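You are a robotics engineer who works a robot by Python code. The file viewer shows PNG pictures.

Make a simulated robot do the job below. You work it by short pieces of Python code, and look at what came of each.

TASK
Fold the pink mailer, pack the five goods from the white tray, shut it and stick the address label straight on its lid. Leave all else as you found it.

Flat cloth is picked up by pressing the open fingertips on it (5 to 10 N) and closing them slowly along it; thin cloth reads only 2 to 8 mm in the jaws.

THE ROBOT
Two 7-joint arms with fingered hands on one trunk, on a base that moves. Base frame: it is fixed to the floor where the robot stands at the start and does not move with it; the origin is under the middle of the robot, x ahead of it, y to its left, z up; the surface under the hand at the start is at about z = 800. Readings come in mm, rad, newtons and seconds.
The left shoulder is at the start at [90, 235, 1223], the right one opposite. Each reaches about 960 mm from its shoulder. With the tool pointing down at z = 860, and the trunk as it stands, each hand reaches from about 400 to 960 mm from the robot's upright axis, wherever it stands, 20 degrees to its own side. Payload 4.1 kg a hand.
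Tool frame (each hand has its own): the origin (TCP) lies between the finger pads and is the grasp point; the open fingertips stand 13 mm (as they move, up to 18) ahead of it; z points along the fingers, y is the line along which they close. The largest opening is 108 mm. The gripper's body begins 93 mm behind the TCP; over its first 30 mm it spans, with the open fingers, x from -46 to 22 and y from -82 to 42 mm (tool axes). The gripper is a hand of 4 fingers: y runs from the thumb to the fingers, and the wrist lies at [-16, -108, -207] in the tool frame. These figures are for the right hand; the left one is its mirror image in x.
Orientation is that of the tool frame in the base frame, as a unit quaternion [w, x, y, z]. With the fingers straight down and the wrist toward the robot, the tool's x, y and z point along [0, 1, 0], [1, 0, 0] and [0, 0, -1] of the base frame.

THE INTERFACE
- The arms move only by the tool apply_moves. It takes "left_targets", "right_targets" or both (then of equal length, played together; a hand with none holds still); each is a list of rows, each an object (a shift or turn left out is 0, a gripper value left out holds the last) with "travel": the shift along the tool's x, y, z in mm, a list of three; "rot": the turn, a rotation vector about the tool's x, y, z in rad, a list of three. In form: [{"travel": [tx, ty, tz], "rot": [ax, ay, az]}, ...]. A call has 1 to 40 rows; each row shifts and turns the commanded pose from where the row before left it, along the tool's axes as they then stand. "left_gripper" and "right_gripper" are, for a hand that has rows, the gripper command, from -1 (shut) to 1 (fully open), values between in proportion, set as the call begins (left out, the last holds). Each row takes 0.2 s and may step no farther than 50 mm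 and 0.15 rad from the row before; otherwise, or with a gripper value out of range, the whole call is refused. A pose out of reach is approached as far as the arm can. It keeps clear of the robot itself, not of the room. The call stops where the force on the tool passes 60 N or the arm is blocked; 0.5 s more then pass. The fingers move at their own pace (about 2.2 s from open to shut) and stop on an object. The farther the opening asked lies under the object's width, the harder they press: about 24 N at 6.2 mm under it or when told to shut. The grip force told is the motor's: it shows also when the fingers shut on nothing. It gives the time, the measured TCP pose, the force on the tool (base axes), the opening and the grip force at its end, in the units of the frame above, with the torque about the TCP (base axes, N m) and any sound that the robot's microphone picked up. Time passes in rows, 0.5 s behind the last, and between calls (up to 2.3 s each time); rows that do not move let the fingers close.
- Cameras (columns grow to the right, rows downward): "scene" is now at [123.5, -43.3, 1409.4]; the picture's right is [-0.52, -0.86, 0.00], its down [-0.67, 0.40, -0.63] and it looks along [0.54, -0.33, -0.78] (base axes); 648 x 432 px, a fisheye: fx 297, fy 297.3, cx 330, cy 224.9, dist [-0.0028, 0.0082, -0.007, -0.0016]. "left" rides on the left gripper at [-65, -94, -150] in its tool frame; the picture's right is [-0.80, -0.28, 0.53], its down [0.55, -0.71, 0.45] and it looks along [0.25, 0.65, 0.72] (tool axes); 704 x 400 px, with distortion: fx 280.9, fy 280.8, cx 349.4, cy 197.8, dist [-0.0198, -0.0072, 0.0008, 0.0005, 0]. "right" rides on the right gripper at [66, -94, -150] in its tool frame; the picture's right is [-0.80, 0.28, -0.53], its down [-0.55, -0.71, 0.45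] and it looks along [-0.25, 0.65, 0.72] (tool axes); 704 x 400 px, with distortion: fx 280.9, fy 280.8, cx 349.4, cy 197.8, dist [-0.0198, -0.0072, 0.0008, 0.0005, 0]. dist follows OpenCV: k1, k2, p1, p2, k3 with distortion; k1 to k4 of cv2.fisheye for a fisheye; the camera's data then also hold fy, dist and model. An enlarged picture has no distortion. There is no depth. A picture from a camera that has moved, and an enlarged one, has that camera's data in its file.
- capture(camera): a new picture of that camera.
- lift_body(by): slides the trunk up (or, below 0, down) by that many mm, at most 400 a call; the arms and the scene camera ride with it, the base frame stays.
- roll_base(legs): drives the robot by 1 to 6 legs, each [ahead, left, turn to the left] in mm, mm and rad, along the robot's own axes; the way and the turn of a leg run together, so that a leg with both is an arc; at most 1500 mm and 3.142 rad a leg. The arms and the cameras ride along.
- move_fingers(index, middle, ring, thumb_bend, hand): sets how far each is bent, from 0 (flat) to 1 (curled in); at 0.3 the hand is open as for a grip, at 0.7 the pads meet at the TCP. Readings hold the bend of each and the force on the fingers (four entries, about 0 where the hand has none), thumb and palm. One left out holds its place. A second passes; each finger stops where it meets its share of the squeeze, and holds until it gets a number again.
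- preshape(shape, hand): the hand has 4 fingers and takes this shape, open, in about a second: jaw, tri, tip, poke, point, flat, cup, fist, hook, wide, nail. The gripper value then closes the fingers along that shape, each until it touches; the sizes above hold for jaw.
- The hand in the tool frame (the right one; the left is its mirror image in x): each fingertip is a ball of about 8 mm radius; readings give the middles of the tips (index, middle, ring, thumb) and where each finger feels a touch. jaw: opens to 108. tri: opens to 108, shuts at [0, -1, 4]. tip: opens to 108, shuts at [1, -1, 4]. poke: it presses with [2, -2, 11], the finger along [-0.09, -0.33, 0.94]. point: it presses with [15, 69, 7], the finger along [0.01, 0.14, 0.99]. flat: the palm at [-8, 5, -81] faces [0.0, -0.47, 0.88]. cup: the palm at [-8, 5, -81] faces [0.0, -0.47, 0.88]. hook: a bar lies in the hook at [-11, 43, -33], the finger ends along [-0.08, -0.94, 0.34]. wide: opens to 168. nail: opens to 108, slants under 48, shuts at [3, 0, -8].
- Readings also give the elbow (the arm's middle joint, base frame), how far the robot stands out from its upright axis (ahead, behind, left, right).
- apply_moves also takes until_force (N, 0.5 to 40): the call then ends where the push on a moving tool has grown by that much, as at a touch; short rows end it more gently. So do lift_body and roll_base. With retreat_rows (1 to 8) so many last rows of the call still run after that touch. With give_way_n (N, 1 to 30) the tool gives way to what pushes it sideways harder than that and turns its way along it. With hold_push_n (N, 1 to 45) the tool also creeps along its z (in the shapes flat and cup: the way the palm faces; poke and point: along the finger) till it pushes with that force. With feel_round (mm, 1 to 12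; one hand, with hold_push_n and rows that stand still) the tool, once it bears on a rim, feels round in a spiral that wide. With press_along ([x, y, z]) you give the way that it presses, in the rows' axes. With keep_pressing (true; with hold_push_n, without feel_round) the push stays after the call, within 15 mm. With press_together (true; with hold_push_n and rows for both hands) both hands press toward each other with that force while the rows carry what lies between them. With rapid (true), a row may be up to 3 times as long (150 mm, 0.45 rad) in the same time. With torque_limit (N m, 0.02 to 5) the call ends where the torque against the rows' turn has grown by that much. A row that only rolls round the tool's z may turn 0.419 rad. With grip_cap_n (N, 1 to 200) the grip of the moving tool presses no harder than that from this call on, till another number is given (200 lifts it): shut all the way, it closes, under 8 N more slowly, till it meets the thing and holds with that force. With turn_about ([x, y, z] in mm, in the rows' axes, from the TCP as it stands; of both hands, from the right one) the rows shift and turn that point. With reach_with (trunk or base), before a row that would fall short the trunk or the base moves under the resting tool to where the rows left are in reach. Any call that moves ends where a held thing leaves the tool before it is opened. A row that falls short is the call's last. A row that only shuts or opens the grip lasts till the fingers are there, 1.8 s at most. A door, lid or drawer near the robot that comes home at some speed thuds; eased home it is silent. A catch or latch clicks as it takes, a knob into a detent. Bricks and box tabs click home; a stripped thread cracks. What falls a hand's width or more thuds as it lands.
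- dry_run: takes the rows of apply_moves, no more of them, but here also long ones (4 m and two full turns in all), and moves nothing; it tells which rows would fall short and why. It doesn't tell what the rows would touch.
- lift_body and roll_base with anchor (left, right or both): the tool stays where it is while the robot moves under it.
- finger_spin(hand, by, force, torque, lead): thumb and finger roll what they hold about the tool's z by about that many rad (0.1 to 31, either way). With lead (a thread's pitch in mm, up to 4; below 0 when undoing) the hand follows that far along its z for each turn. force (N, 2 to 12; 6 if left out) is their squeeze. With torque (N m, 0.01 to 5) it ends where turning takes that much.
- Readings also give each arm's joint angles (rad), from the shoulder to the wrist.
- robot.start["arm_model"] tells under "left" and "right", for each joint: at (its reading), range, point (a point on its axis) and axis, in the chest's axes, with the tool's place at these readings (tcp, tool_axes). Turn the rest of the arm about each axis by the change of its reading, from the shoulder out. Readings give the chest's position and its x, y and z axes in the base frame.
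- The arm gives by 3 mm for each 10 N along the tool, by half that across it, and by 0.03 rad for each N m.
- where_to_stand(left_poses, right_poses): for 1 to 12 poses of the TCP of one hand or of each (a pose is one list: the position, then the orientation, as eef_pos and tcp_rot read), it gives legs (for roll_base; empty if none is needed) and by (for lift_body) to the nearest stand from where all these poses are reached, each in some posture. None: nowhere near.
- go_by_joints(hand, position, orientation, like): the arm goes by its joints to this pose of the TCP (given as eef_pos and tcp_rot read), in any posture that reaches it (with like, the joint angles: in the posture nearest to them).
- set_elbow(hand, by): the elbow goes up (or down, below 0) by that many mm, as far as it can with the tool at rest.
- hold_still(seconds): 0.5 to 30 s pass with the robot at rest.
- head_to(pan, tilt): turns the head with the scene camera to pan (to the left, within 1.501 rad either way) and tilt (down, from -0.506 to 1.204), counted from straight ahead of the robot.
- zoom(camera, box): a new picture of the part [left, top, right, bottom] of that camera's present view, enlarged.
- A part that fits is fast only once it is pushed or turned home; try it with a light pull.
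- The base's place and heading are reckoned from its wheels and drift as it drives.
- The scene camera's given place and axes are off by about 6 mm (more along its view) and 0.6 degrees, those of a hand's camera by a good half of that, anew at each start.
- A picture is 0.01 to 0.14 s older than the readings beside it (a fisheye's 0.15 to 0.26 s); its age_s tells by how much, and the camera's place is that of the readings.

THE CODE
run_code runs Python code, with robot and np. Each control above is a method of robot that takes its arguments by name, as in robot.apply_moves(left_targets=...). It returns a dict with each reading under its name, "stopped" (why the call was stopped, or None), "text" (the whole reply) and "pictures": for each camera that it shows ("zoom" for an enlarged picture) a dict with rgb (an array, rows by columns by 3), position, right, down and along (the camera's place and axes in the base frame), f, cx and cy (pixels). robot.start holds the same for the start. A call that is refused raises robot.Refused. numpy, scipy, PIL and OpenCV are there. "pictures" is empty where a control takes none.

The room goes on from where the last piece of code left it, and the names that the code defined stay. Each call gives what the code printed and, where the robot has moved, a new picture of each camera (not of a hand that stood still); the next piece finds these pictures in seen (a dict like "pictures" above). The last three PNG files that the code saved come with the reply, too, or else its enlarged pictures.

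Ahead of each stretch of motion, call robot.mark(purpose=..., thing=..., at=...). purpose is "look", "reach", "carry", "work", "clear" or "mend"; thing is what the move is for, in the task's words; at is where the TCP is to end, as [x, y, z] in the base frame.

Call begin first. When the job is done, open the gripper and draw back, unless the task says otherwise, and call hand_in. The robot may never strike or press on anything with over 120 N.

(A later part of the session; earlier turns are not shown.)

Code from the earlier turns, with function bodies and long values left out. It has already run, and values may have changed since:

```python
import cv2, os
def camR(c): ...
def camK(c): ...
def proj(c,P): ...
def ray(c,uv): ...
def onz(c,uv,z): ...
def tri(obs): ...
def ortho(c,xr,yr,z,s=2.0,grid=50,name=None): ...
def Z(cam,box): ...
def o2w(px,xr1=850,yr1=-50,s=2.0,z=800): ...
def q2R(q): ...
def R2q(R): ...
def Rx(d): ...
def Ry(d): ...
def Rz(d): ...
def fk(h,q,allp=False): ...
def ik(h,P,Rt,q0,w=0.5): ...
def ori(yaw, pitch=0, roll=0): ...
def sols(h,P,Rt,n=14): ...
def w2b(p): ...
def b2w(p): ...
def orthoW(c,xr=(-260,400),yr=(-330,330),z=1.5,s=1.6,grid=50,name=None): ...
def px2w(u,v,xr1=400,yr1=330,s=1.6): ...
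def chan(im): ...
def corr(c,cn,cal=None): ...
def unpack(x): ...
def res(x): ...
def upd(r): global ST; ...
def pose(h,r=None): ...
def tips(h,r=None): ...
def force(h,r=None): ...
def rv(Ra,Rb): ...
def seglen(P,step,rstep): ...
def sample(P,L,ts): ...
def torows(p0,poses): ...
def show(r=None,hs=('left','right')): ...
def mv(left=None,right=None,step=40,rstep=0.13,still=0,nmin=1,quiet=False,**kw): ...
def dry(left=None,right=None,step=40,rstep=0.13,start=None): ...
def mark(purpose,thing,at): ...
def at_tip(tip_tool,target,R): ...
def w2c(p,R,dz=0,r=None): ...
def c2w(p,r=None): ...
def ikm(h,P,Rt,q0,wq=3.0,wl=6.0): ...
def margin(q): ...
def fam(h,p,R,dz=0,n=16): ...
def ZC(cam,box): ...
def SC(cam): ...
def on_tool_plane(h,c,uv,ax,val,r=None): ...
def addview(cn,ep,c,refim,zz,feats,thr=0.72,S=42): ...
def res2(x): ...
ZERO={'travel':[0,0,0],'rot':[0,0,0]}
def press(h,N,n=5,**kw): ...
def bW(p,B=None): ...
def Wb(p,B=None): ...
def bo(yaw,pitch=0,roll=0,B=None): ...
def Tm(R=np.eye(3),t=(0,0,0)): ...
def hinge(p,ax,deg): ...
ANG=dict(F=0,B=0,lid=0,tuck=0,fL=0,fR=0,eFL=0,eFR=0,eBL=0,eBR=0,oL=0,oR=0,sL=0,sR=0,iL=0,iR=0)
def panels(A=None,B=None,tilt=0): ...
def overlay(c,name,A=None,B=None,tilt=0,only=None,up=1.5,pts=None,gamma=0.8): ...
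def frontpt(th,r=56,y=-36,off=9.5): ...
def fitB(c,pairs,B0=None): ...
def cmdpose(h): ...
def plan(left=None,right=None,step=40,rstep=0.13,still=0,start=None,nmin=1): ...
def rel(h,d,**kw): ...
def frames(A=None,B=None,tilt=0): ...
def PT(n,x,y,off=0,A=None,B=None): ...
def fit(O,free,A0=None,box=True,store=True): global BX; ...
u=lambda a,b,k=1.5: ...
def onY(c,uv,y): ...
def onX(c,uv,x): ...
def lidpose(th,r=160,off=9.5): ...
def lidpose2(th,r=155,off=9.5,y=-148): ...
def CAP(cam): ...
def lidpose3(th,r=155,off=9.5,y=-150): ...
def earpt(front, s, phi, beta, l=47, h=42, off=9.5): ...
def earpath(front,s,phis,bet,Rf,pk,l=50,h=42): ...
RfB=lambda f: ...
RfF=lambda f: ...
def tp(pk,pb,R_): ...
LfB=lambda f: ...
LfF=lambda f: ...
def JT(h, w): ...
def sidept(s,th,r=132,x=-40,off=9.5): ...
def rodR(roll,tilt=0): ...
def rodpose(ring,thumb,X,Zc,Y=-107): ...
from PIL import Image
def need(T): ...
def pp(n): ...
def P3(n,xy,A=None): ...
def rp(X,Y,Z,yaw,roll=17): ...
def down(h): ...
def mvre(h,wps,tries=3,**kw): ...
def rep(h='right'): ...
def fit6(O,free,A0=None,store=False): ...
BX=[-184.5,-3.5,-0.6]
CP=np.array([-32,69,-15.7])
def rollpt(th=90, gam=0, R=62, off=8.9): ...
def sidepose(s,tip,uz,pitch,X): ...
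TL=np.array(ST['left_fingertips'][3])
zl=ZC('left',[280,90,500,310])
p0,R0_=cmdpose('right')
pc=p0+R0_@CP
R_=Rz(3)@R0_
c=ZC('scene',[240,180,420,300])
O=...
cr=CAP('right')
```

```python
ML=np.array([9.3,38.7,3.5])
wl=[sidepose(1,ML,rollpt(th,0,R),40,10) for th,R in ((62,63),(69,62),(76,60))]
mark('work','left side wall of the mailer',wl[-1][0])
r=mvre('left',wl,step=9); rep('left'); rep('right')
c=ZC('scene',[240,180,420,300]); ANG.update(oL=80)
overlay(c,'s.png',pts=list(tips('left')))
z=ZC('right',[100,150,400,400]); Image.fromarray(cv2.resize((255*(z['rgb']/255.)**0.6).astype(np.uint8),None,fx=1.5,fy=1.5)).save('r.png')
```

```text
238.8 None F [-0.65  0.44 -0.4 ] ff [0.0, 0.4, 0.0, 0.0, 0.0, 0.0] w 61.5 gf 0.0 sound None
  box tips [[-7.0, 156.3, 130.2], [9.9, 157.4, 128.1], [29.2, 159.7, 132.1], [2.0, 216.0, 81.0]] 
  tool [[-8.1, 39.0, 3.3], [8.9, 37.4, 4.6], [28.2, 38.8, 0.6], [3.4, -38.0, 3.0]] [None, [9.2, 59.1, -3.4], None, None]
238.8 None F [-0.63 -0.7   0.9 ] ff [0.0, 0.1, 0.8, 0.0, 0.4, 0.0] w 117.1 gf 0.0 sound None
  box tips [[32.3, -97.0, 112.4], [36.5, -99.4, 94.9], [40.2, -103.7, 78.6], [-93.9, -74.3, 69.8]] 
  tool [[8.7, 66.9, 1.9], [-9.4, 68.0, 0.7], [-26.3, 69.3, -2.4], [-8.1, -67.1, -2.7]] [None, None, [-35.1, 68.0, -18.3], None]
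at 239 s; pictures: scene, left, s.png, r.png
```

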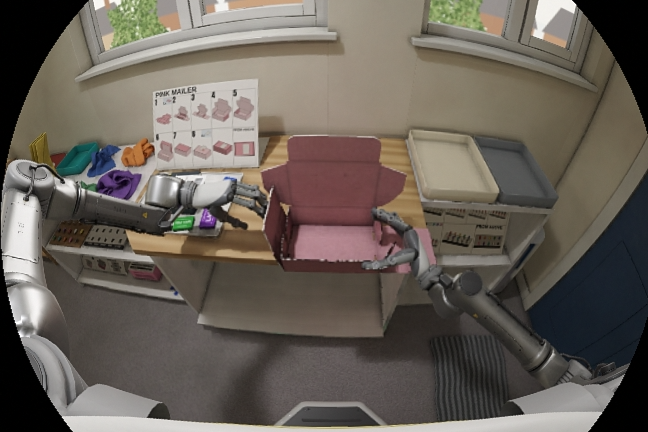

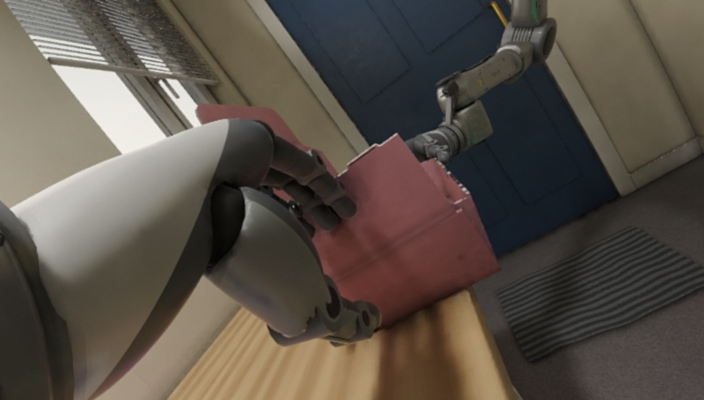

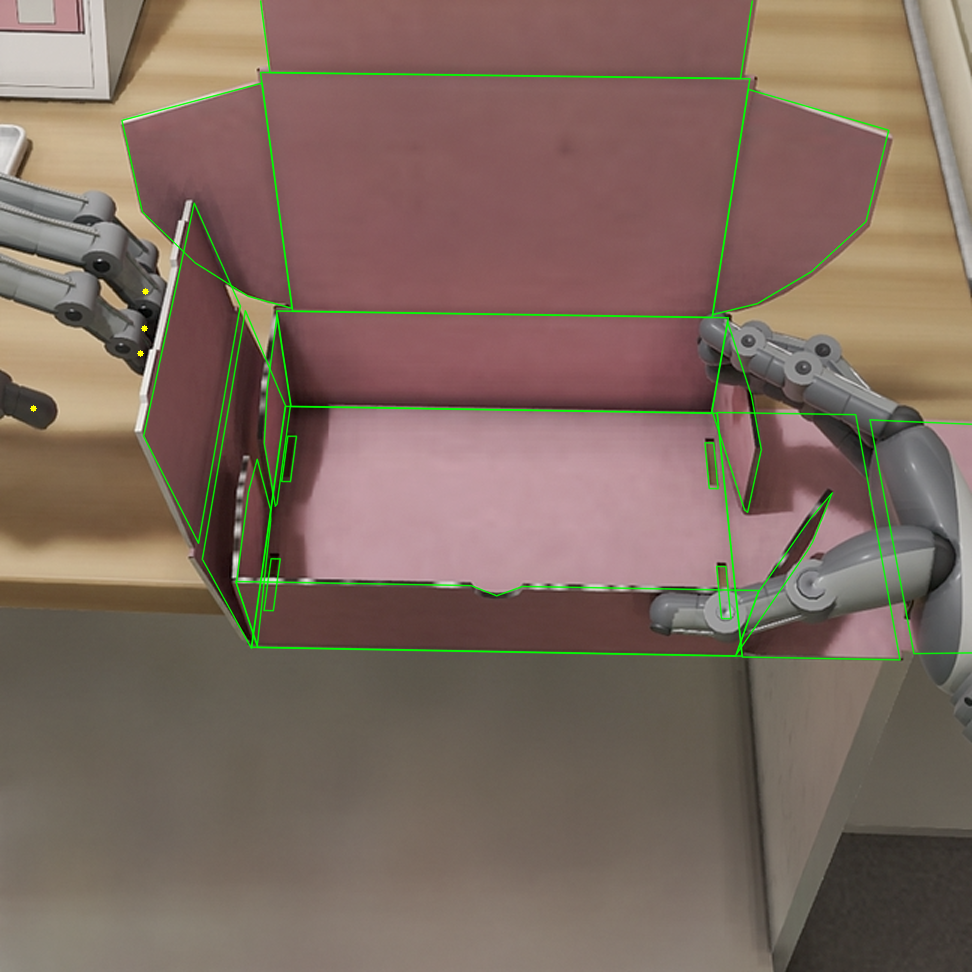

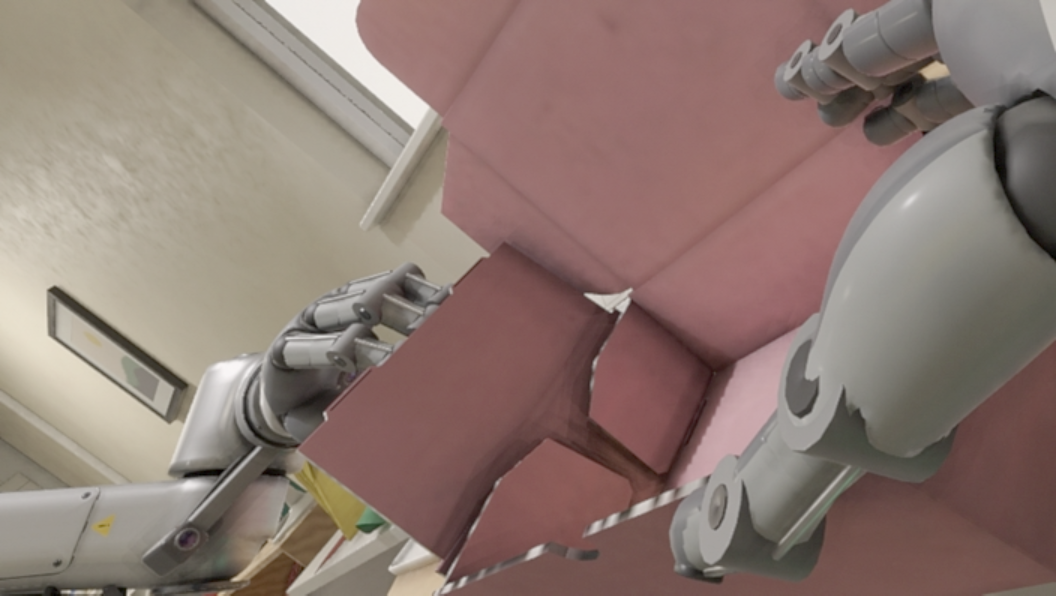

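```python
p0,R0_=cmdpose('right'); pc=p0+R0_@CP; R_=Rz(-5)@R0_
mark('work','back wall of the mailer',p0)
r=mvre('right',[(pc+np.array([0,0,-2.5])-R0_@CP,R0_),(pc+np.array([0.5,0,-3.5])-R_@CP,R_)],step=3,rstep=0.03,still=2,hold_push_n=8,press_along=down('right'),keep_pressing=True); rep()
wl=[sidepose(1,ML,rollpt(th,g,R),p,10) for th,g,R,p in ((83,0,60,40),(90,0,59,40),(91,12,59,40),(91,25,59,40),(91,40,58,39))]
mark('work','left side wall of the mailer',wl[-1][0])
r=mvre('left',wl,step=9); rep('left'); rep('right')
c=ZC('scene',[240,180,420,300]); ANG.update(oL=91,sL=40)
overlay(c,'s.png',pts=list(tips('left')))
z=ZC('right',[100,150,400,400]); Image.fromarray(cv2.resize((255*(z['rgb']/255.)**0.6).astype(np.uint8),None,fx=1.5,fy=1.5)).save('r.png')
```

```text
240.5 None F [-2.65  0.18  8.  ] ff [0.0, 0.1, 8.1, 0.0, 1.0, 0.1] w 117.4 gf 0.1 sound None
  box tips [[34.0, -95.8, 107.7], [38.2, -98.7, 90.3], [40.3, -103.6, 73.5], [-89.3, -60.7, 64.1]] 
  tool [[8.7, 66.9, 1.9], [-9.4, 68.0, 0.7], [-26.6, 68.0, -3.1], [-7.7, -67.5, -1.1]] [None, None, [-32.4, 68.6, -16.3], [-9.1, -59.0, 0.9]]
242.6 None F [-0.7   2.82  0.4 ] ff [2.0, 0.1, 0.1, 0.0, 0.1, 0.0] w 61.1 gf 0.1 sound None
  box tips [[-8.8, 79.4, 124.2], [10.5, 81.4, 123.9], [28.3, 82.8, 127.2], [2.0, 140.3, 76.9]] 
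  tool [[-9.0, 38.8, 4.4], [10.3, 37.5, 3.8], [28.2, 38.8, 0.6], [3.4, -38.0, 3.0]] [[-13.1, 40.7, 11.9], None, None, None]
242.6 None F [-0.48 -0.87  9.  ] ff [0.0, 0.0, 9.1, 0.0, 0.6, 0.0] w 117.5 gf 0.0 sound None
  box tips [[33.4, -96.5, 110.3], [37.6, -99.4, 92.8], [40.1, -104.2, 75.1], [-89.2, -61.8, 66.2]] 
  tool [[8.7, 66.9, 1.9], [-9.4, 68.0, 0.7], [-27.6, 68.0, -2.9], [-7.8, -66.9, -1.1]] [None, None, [-33.0, 68.4, -15.0], [-7.7, -58.9, 0.8]]
at 243 s; pictures: scene, right, left, s.png, r.png
```

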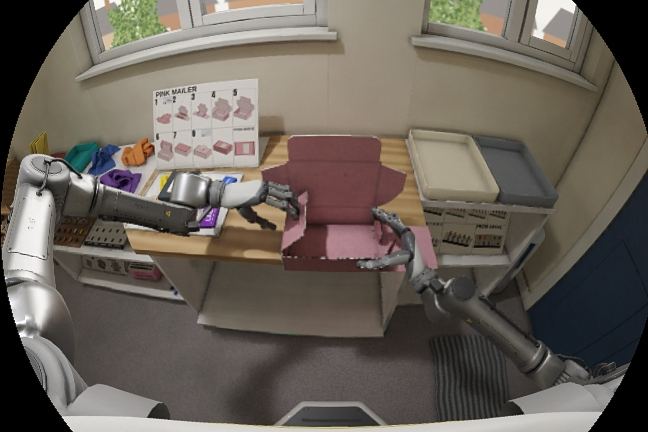

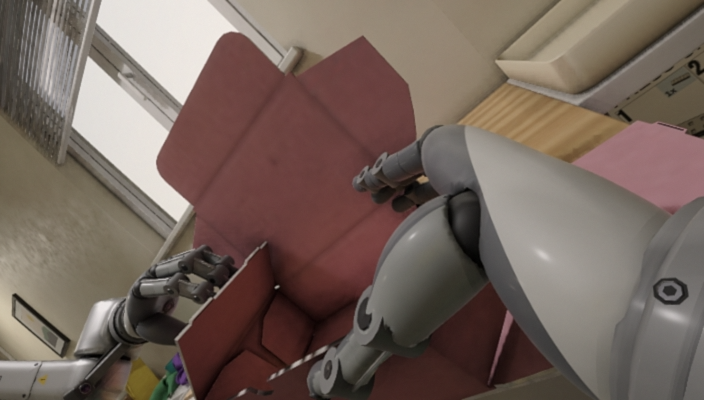

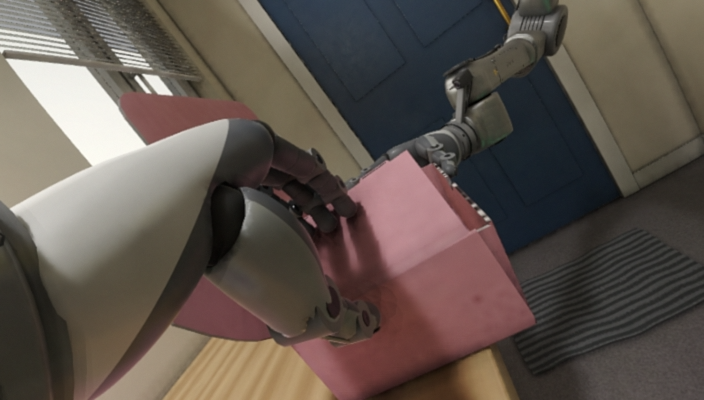

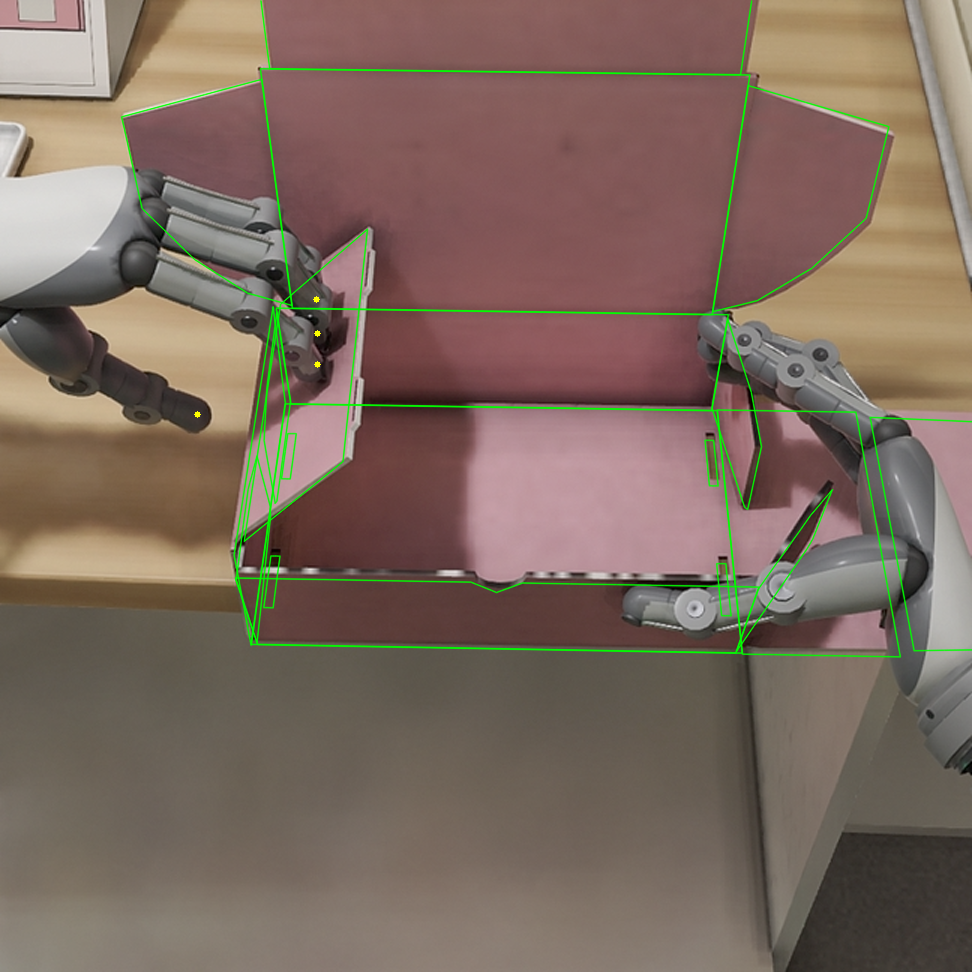

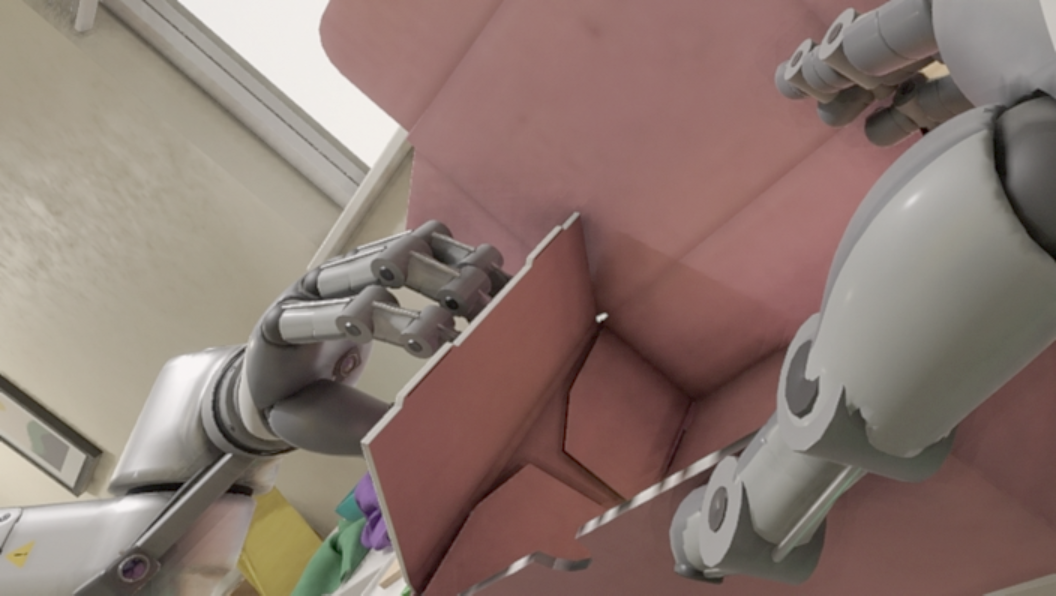

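```python
BX[1]-=1.0
wl=[sidepose(1,ML,rollpt(91,g,R),p,10) for g,R,p in ((55,57,37),(72,56,35),(90,56,32),(104,57,30),(116,58,27))]
for p,R_ in wl: print(Wb(p+R_@ML).round(0),Wb(p+R_@TL).round(0))
mark('work','left side wall of the mailer',wl[-1][0])
r=mvre('left',wl,step=9); rep('left'); rep('right')
c=ZC('scene',[240,180,420,300]); ANG.update(oL=91,sL=100,iL=16)
overlay(c,'s.png',pts=list(tips('left')))
z=ZC('right',[100,150,400,400]); Image.fromarray(cv2.resize((255*(z['rgb']/255.)**0.6).astype(np.uint8),None,fx=1.5,fy=1.5)).save('r.png')
```

```text
[ 10.  71. 114.] [  2. 133.  68.]
[10. 63. 99.] [  2. 126.  56.]
[10. 58. 82.] [  2. 123.  42.]
[10. 56. 68.] [  2. 123.  30.]
[10. 58. 57.] [  2. 126.  23.]
244.7 None F [0.45 0.23 2.7 ] ff [0.0, 0.6, 1.7, 0.0, 0.8, 0.1] w 55.5 gf 1.2 sound None
  box tips [[-5.9, 60.7, 56.0], [12.7, 61.3, 55.7], [29.9, 66.2, 58.4], [2.6, 124.6, 24.4]] 
  tool [[-7.8, 36.0, 3.8], [10.8, 36.0, 4.3], [28.2, 33.5, 0.1], [3.2, -34.9, 3.0]] [None, [10.1, 29.7, 8.0], [28.2, 28.4, 3.0], [2.5, -28.3, 6.1]]
244.7 None F [ 0.06 -0.19  7.7 ] ff [0.0, 0.0, 8.7, 0.0, 0.0, 0.0] w 117.5 gf 0.1 sound None
  box tips [[33.4, -95.5, 110.6], [37.9, -98.4, 92.9], [39.8, -104.4, 74.5], [-89.0, -60.6, 66.5]] 
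  tool [[9.0, 66.7, 1.8], [-9.4, 68.0, 0.7], [-28.3, 67.8, -4.2], [-7.8, -66.9, -1.1]] [None, None, [-33.9, 69.5, -15.9], None]
at 245 s; pictures: scene, left, s.png, r.png
```

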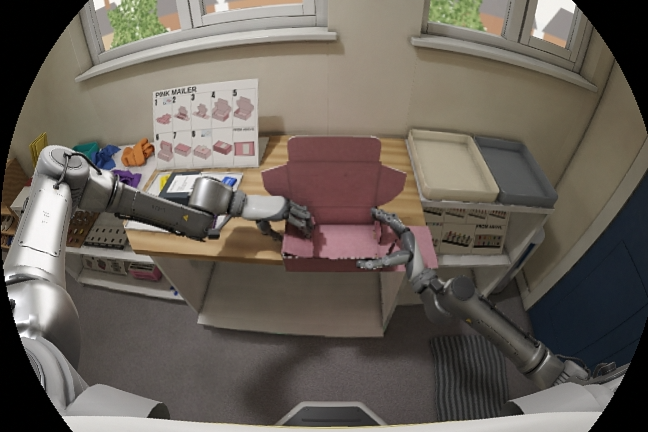

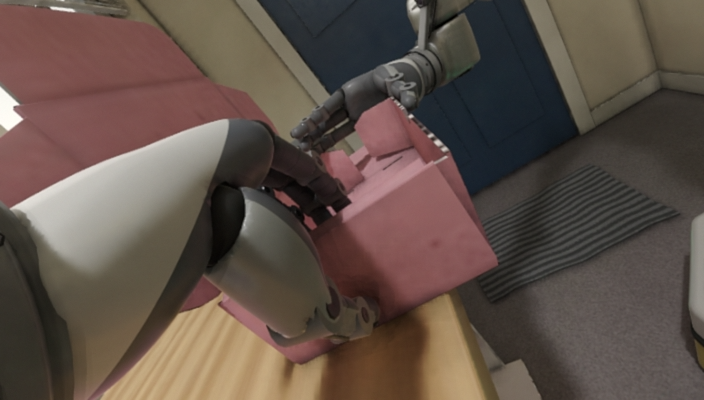

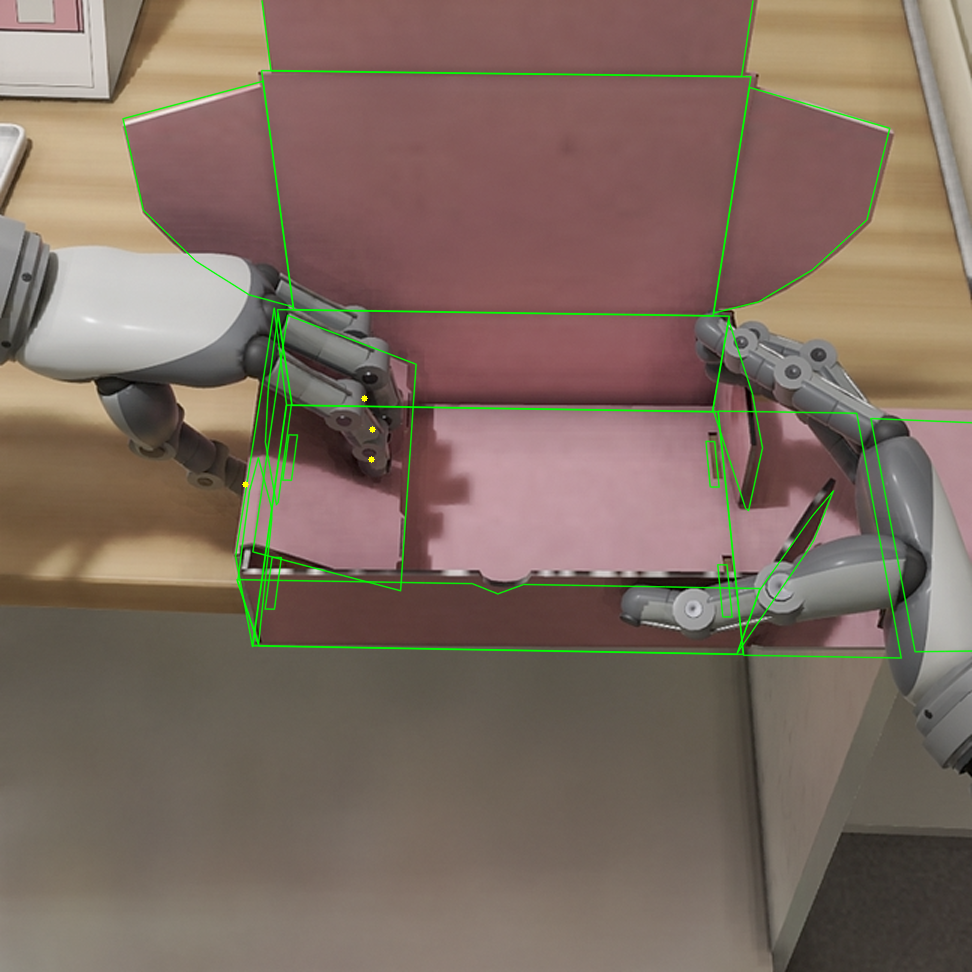

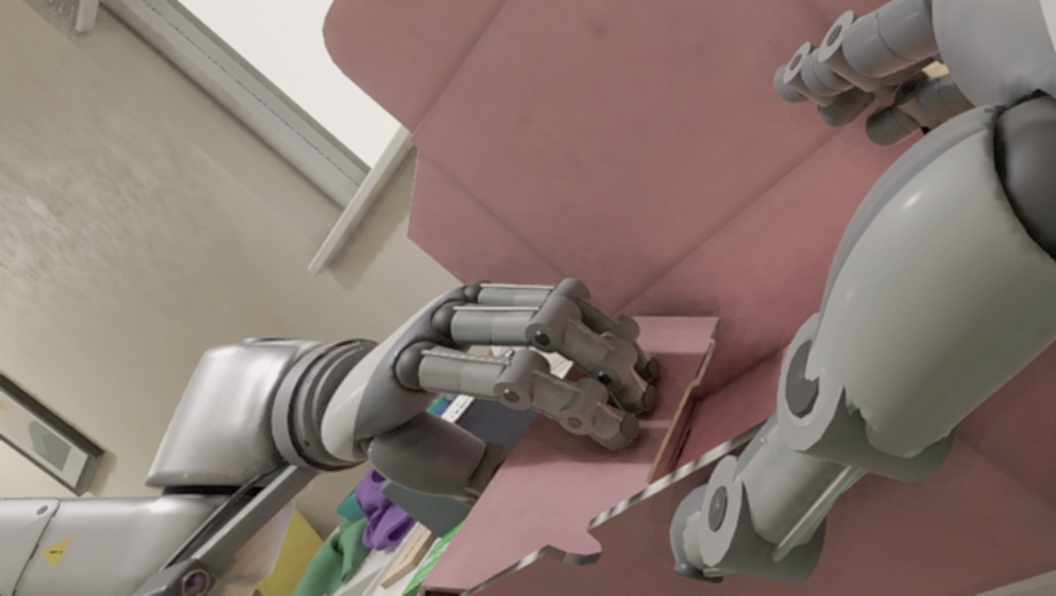

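```python
def pinchpose(s,w,pitch,Zt,X=2,u0=-9.3):
    h='left' if s>0 else 'right'; th,mi=JT(h,w)
    return sidepose(s,th,(u0,Zt),pitch,X)
for w,p,Zt in ((40,14,27),(24,6,29)):
    r=mvre('left',[pinchpose(1,w,p,Zt)],step=6,rstep=0.09,left_gripper=w/54-1,grip_cap_n=15); rep('left')
rep('right')
c=ZC('scene',[240,180,420,300]); ANG.update(oL=91,sL=100,iL=60)
overlay(c,'s.png',pts=list(tips('left')))
z=ZC('right',[100,150,400,400]); Image.fromarray(cv2.resize((255*(z['rgb']/255.)**0.6).astype(np.uint8),None,fx=1.5,fy=1.5)).save('r.png')
```

```text
245.9 None F [0.7 0.1 0.8] ff [0.8, 1.6, 0.0, 0.1, 2.0, 0.0] w 42.9 gf 7.0 sound None
  box tips [[-5.8, 71.6, 37.9], [10.4, 70.9, 38.1], [28.1, 71.6, 41.6], [0.7, 124.3, 27.5]] 
  tool [[-7.0, 27.8, 3.8], [9.2, 29.1, 3.9], [26.9, 29.8, 0.5], [1.4, -25.6, 1.5]] [[-7.3, 22.3, 6.7], [9.4, 22.9, 5.9], None, [2.7, -18.8, 4.3]]
246.8 None F [-1.88  1.85 -0.4 ] ff [2.6, 1.9, 0.0, 0.0, 6.9, 0.0] w 31.1 gf 14.7 sound None
  box tips [[-5.0, 81.4, 33.4], [11.0, 81.0, 32.3], [29.6, 79.9, 37.0], [1.9, 122.2, 30.3]] 
  tool [[-7.4, 21.1, 3.3], [8.6, 22.0, 4.4], [27.1, 24.2, -0.2], [0.9, -19.5, 1.9]] [[-8.1, 15.0, 5.2], [10.2, 15.7, 5.3], None, [-0.3, -12.1, 2.8]]
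246.8 None F [ 0.61 -0.66  8.3 ] ff [0.0, 0.0, 8.3, 0.1, 0.0, 0.0] w 117.5 gf 0.0 sound None
  box tips [[34.1, -96.0, 109.5], [38.5, -98.8, 91.8], [41.8, -104.0, 74.6], [-88.3, -61.1, 65.4]] 
  tool [[9.0, 66.7, 1.8], [-9.4, 68.0, 0.7], [-27.3, 69.0, -3.0], [-7.8, -66.9, -1.1]] [None, None, [-34.1, 69.1, -15.1], None]
at 247 s; pictures: scene, left, s.png, r.png
```

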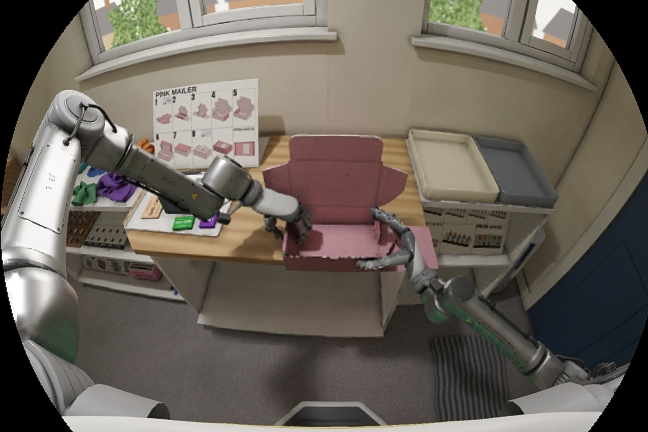

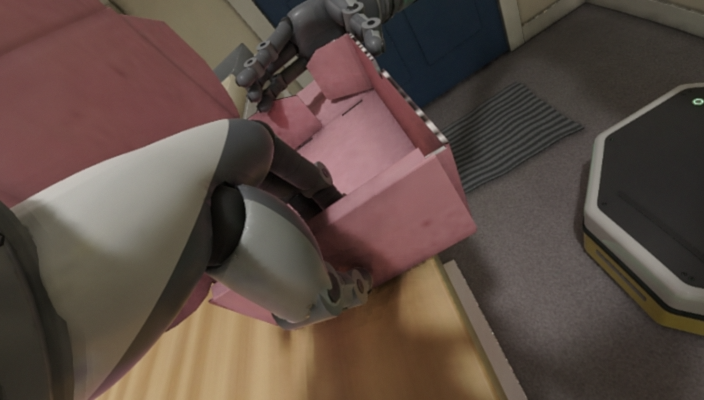

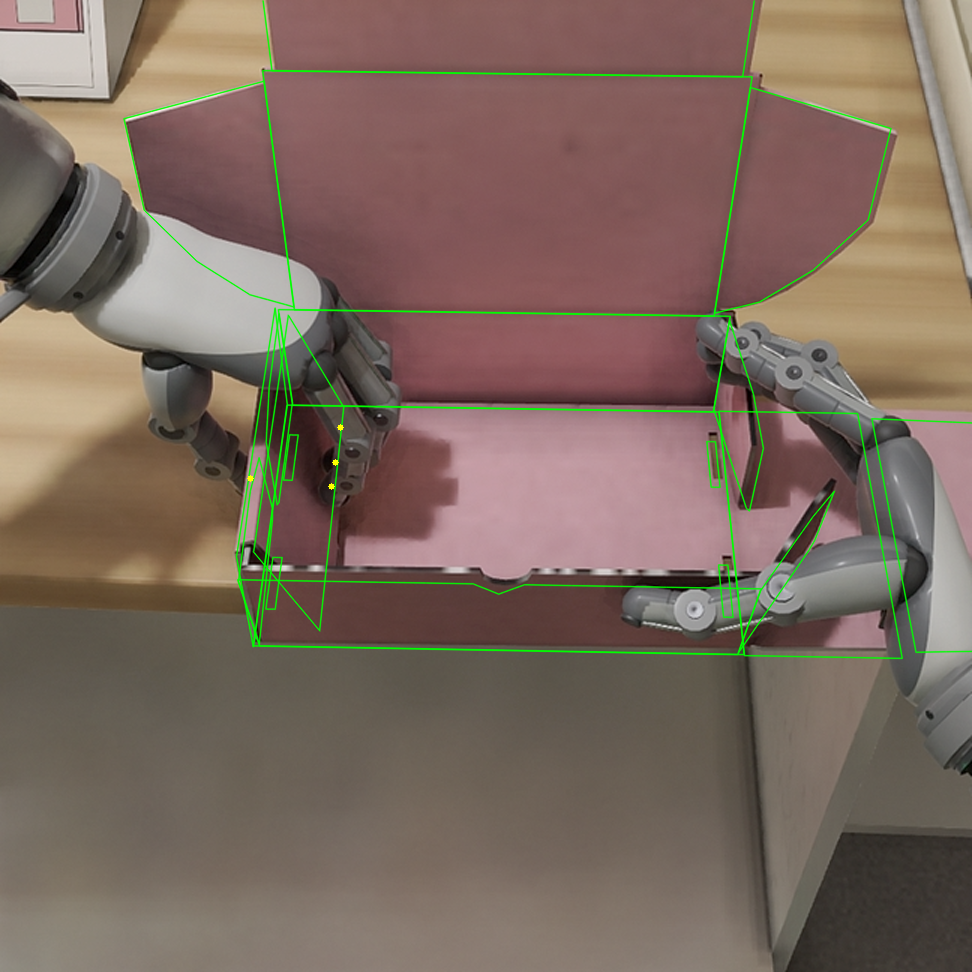

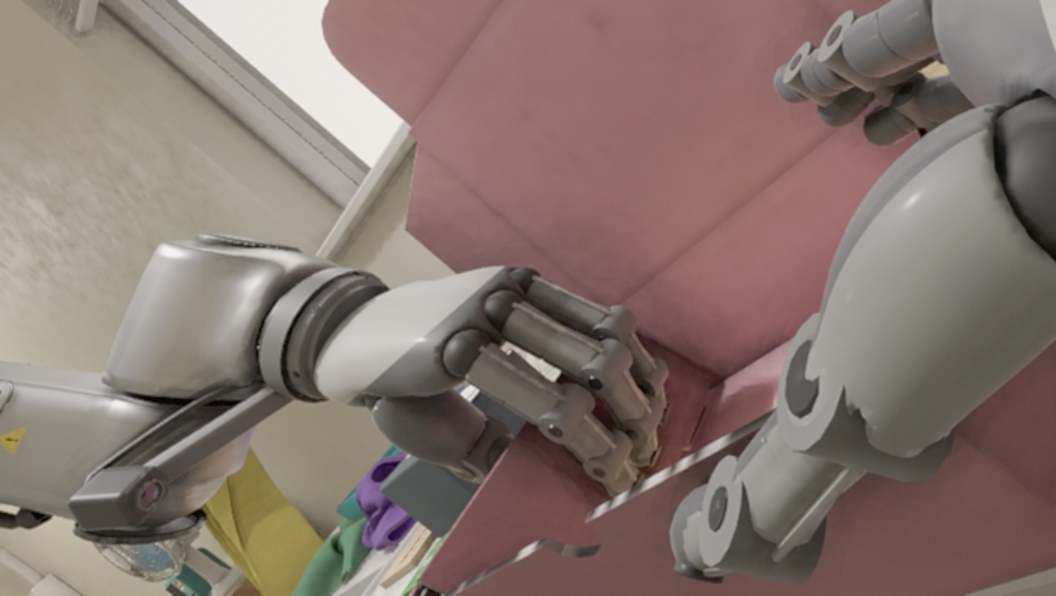

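```python
r=mvre('left',[pinchpose(1,8,0,29,u0=-8.5)],step=3,rstep=0.04,still=3,left_gripper=-1,grip_cap_n=200); rep('left')
print([l for l in r['text'].split('\n') if 'sound' in l.lower() or 'click' in l.lower() or 'heard' in l.lower()], [k for k in r if k not in robot.start])
rep('right')
c=ZC('scene',[240,180,420,300]); ANG.update(oL=91,sL=90,iL=89)
overlay(c,'s.png',pts=list(tips('left')))
z=ZC('right',[100,150,400,400]); Image.fromarray(cv2.resize((255*(z['rgb']/255.)**0.6).astype(np.uint8),None,fx=1.5,fy=1.5)).save('r.png')
```

```text
249.4 None F [ 1.17 -1.54  0.7 ] ff [9.8, 7.0, 2.6, 0.0, 16.9, 0.0] w 16.2 gf 23.7 sound None
  box tips [[-2.9, 96.3, 28.3], [13.7, 96.2, 27.7], [31.8, 96.1, 32.9], [2.7, 123.9, 29.7]] 
  tool [[-7.5, 14.8, 3.7], [9.1, 15.4, 4.3], [27.1, 16.0, -0.9], [-1.2, -12.6, 2.3]] [[-8.0, 10.1, 3.7], [9.5, 9.6, 5.4], [27.6, 10.0, -0.4], [-0.9, -6.2, 1.4]]
[] ['left_mean force', 'left_touch', 'right_mean force', 'right_still pressing with', 'right_touch', "left joints allow a turn about the tool's z of"]
249.4 None F [0.81 0.44 7.9 ] ff [0.0, 0.0, 8.2, 0.1, 0.0, 0.0] w 117.5 gf 0.1 sound None
  box tips [[34.1, -96.2, 109.4], [38.6, -99.1, 91.7], [40.6, -104.5, 74.9], [-88.2, -61.3, 65.3]] 
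  tool [[9.0, 66.7, 1.8], [-9.4, 68.0, 0.7], [-26.7, 67.9, -3.6], [-7.8, -66.9, -1.1]] [None, None, [-33.2, 69.2, -15.1], None]
at 249 s; pictures: scene, left, s.png, r.png
```

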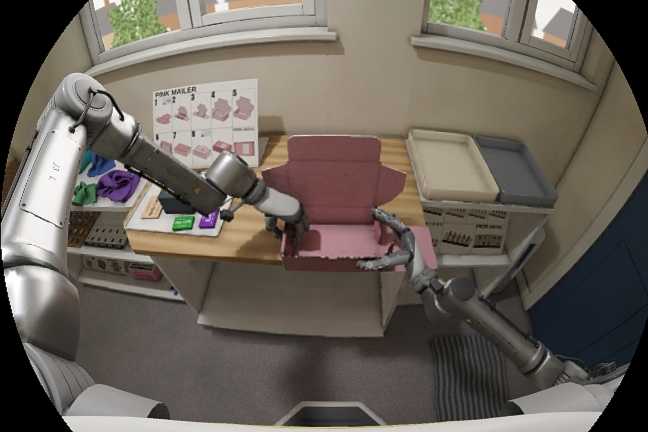

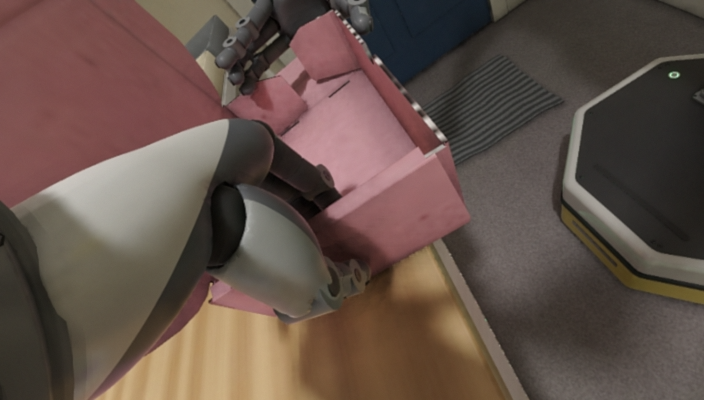

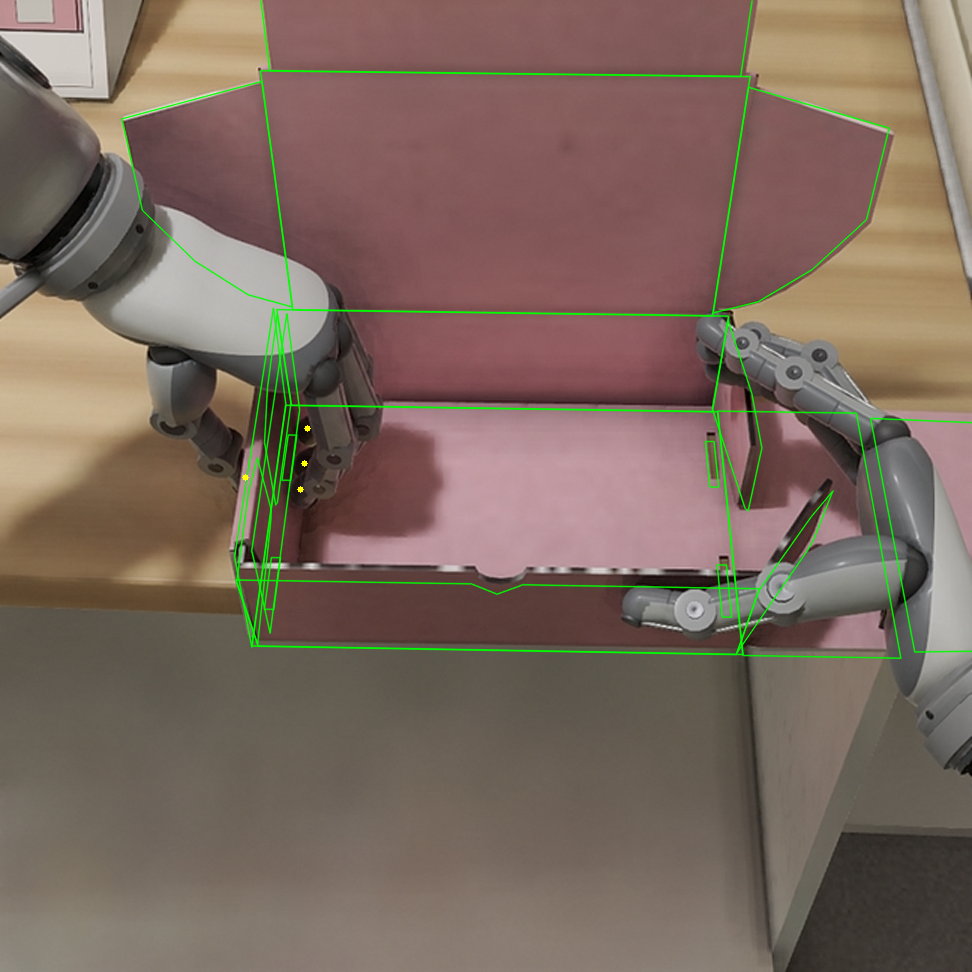

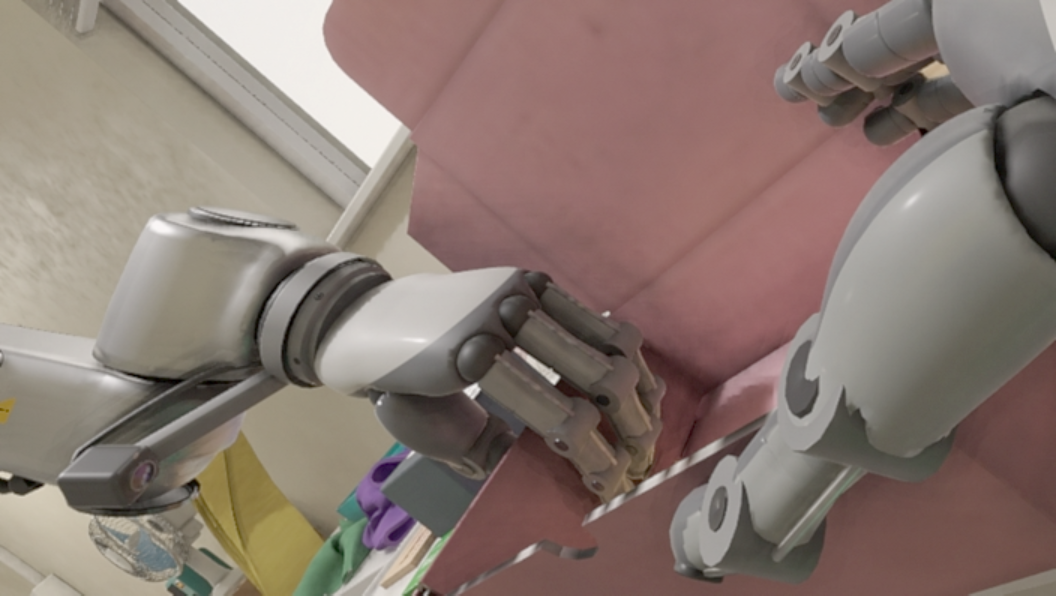

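```python
def zs(cam,box,name,g=0.55):
    z=ZC(cam,box); Image.fromarray(cv2.resize((255*(z['rgb']/255.)**g).astype(np.uint8),None,fx=1.5,fy=1.5,interpolation=cv2.INTER_CUBIC)).save(name); return z
z1=zs('scene',[272,212,332,272],'s.png'); z2=zs('left',[380,120,480,200],'l.png'); z3=zs('right',[250,300,350,380],'r.png')
print(r['text'][:1500])
```

```text
time: 249.4
left_eef_pos: [336.3, -269.2, 832.0]
left_tcp_rot: [0.0, 0.991, -0.135, -0.001]
left_contact_force: [0.7, -1.8, 0.7]
left_mean force: [-0.8, -2.51, 0.17]
left_torque: [-0.1, 0.02, -0.12]
left_gripper_width: 16.2
left_gripper_force: 23.7
left_shape: jaw
left_bend: [0.66, 0.65, 0.65, 0.64]
left_finger forces: [9.8, 7.0, 2.6, 0.0, 16.9, 0.0]
left_fingertips: [[-7.5, 14.8, 3.7], [9.1, 15.4, 4.3], [27.1, 16.0, -0.9], [-1.2, -12.6, 2.3]]
left_touch: [[-8.0, 10.1, 3.7], [9.5, 9.6, 5.4], [27.6, 10.0, -0.4], [-0.9, -6.2, 1.4]]
left_joint angles: [1.676, 0.782, -2.417, 1.705, 0.422, 0.335, 0.895]
left_elbow: [268.8, 29.6, 1295.6]
right_eef_pos: [250.4, -442.1, 886.8]
right_tcp_rot: [-0.259, 0.593, 0.395, 0.652]
right_contact_force: [0.9, 0.2, 7.9]
right_mean force: [0.0, -0.21, 8.12]
right_still pressing with: 8
right_torque: [-0.46, -0.42, 0.01]
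right_gripper_width: 117.5
right_gripper_force: 0.1
right_shape: wide
right_bend: [0.27, 0.27, 0.26, 0.37]
right_finger forces: [0.0, 0.0, 8.2, 0.1, 0.0, 0.0]
right_fingertips: [[9.0, 66.7, 1.8], [-9.4, 68.0, 0.7], [-26.7, 67.9, -3.6], [-7.8, -66.9, -1.1]]
right_touch: [-, -, [-33.2, 69.2, -15.1], -]
right_joint angles: [0.094, 0.689, -0.613, 2.058, 2.091, 0.182, -0.11]
right_elbow: [-258.9, -699.3, 910.0]
left joints allow a turn about the tool's z of: [6.283, -2.967]
trunk travel left (down, up): [-719.0, 221.0]
robot x, y, heading: [-256.3, -212.3, -0.278]
stands out: [652.0, 289.0, 458.0, 550.0]
chest position: [-254.2, -214.4,
at 249 s; pictures: s.png, l.png, r.png
```

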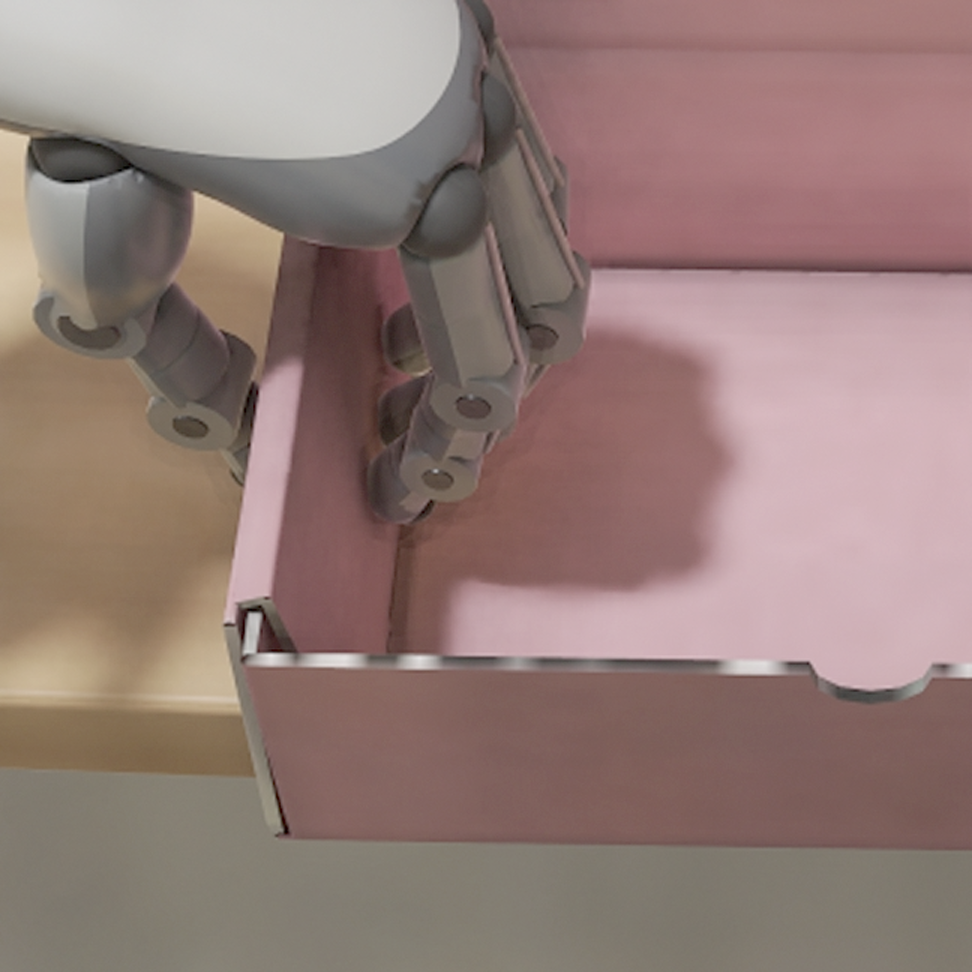

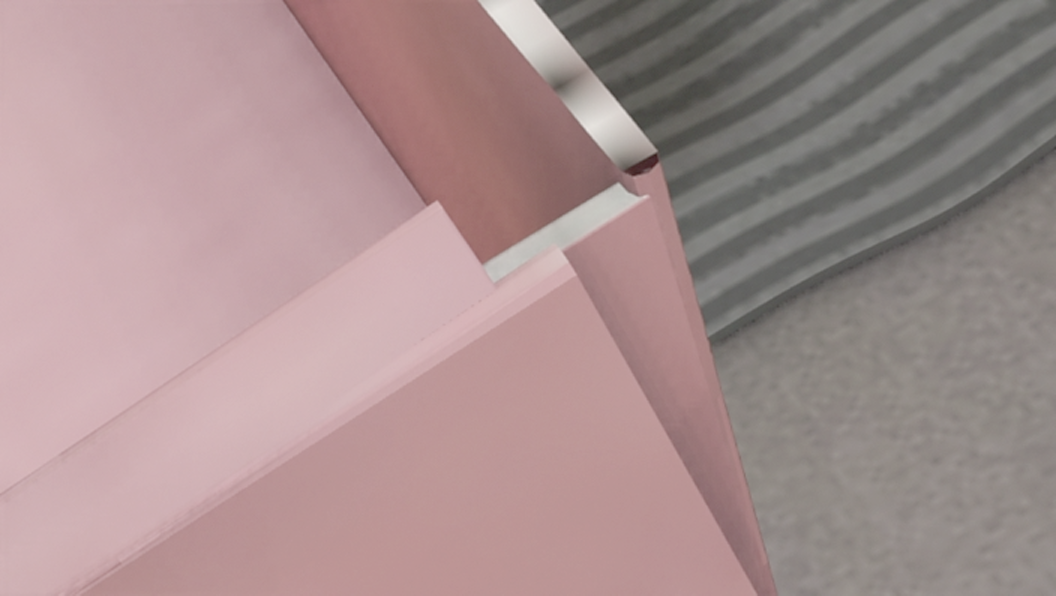

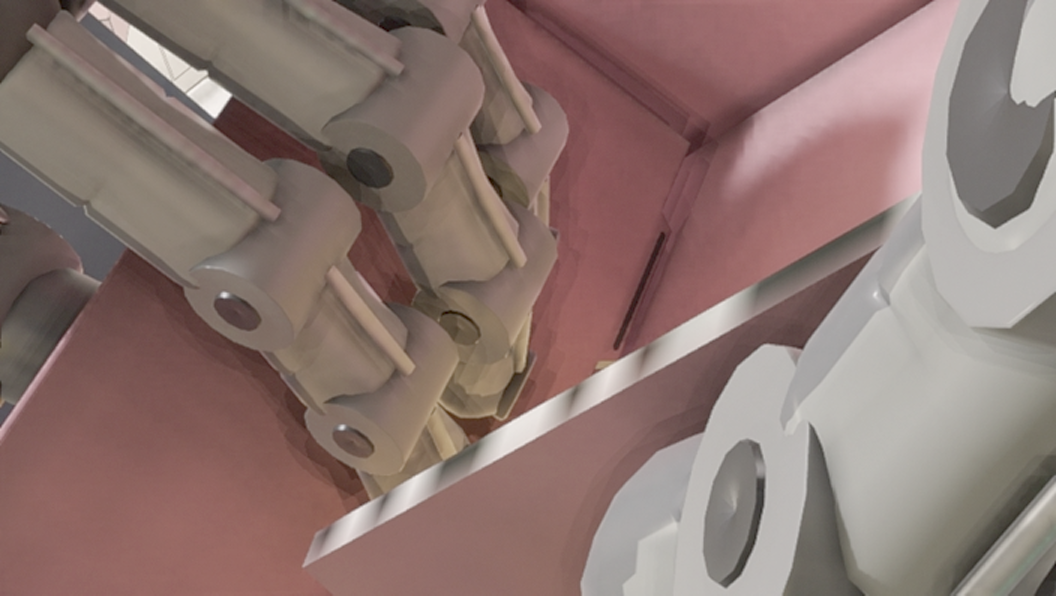

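```python
def snd(r):
    s=[l for l in r['text'].split('\n') if any(w in l.lower() for w in ('sound','click','heard','thud','crack'))]
    if s: print('SOUND',s)
p0,R0_=cmdpose('left')
mark('work','left side wall of the mailer',p0+np.array([0,0,-17]))
r=mvre('left',[(p0+np.array([0,0,-17.]),R0_)],step=4,until_force=25); rep('left'); snd(r)
z1=zs('scene',[272,212,332,272],'s.png'); z3=zs('right',[250,300,350,380],'r.png')
```

```text
251.0 stopped in row 5 (left hand): the force on the tool changed by as much as was asked; the commanded pose now lies on the row's line, as far along as the tool got F [-1.75  1.37  6.  ] ff [11.4, 6.8, 1.9, 0.1, 21.0, 0.0] w 14.4 gf 24.2 sound None
  box tips [[-3.8, 98.1, 27.3], [14.3, 98.0, 27.1], [31.2, 97.8, 32.5], [2.3, 123.3, 29.0]] 
  tool [[-8.0, 13.5, 3.3], [10.0, 14.1, 3.6], [27.0, 14.8, -1.7], [-1.2, -11.5, 1.6]] [[-7.3, 10.0, 3.7], [10.2, 8.5, 3.6], [26.4, 9.2, -0.2], [-1.1, -6.1, 1.9]]
at 251 s; pictures: scene, s.png, r.png
```

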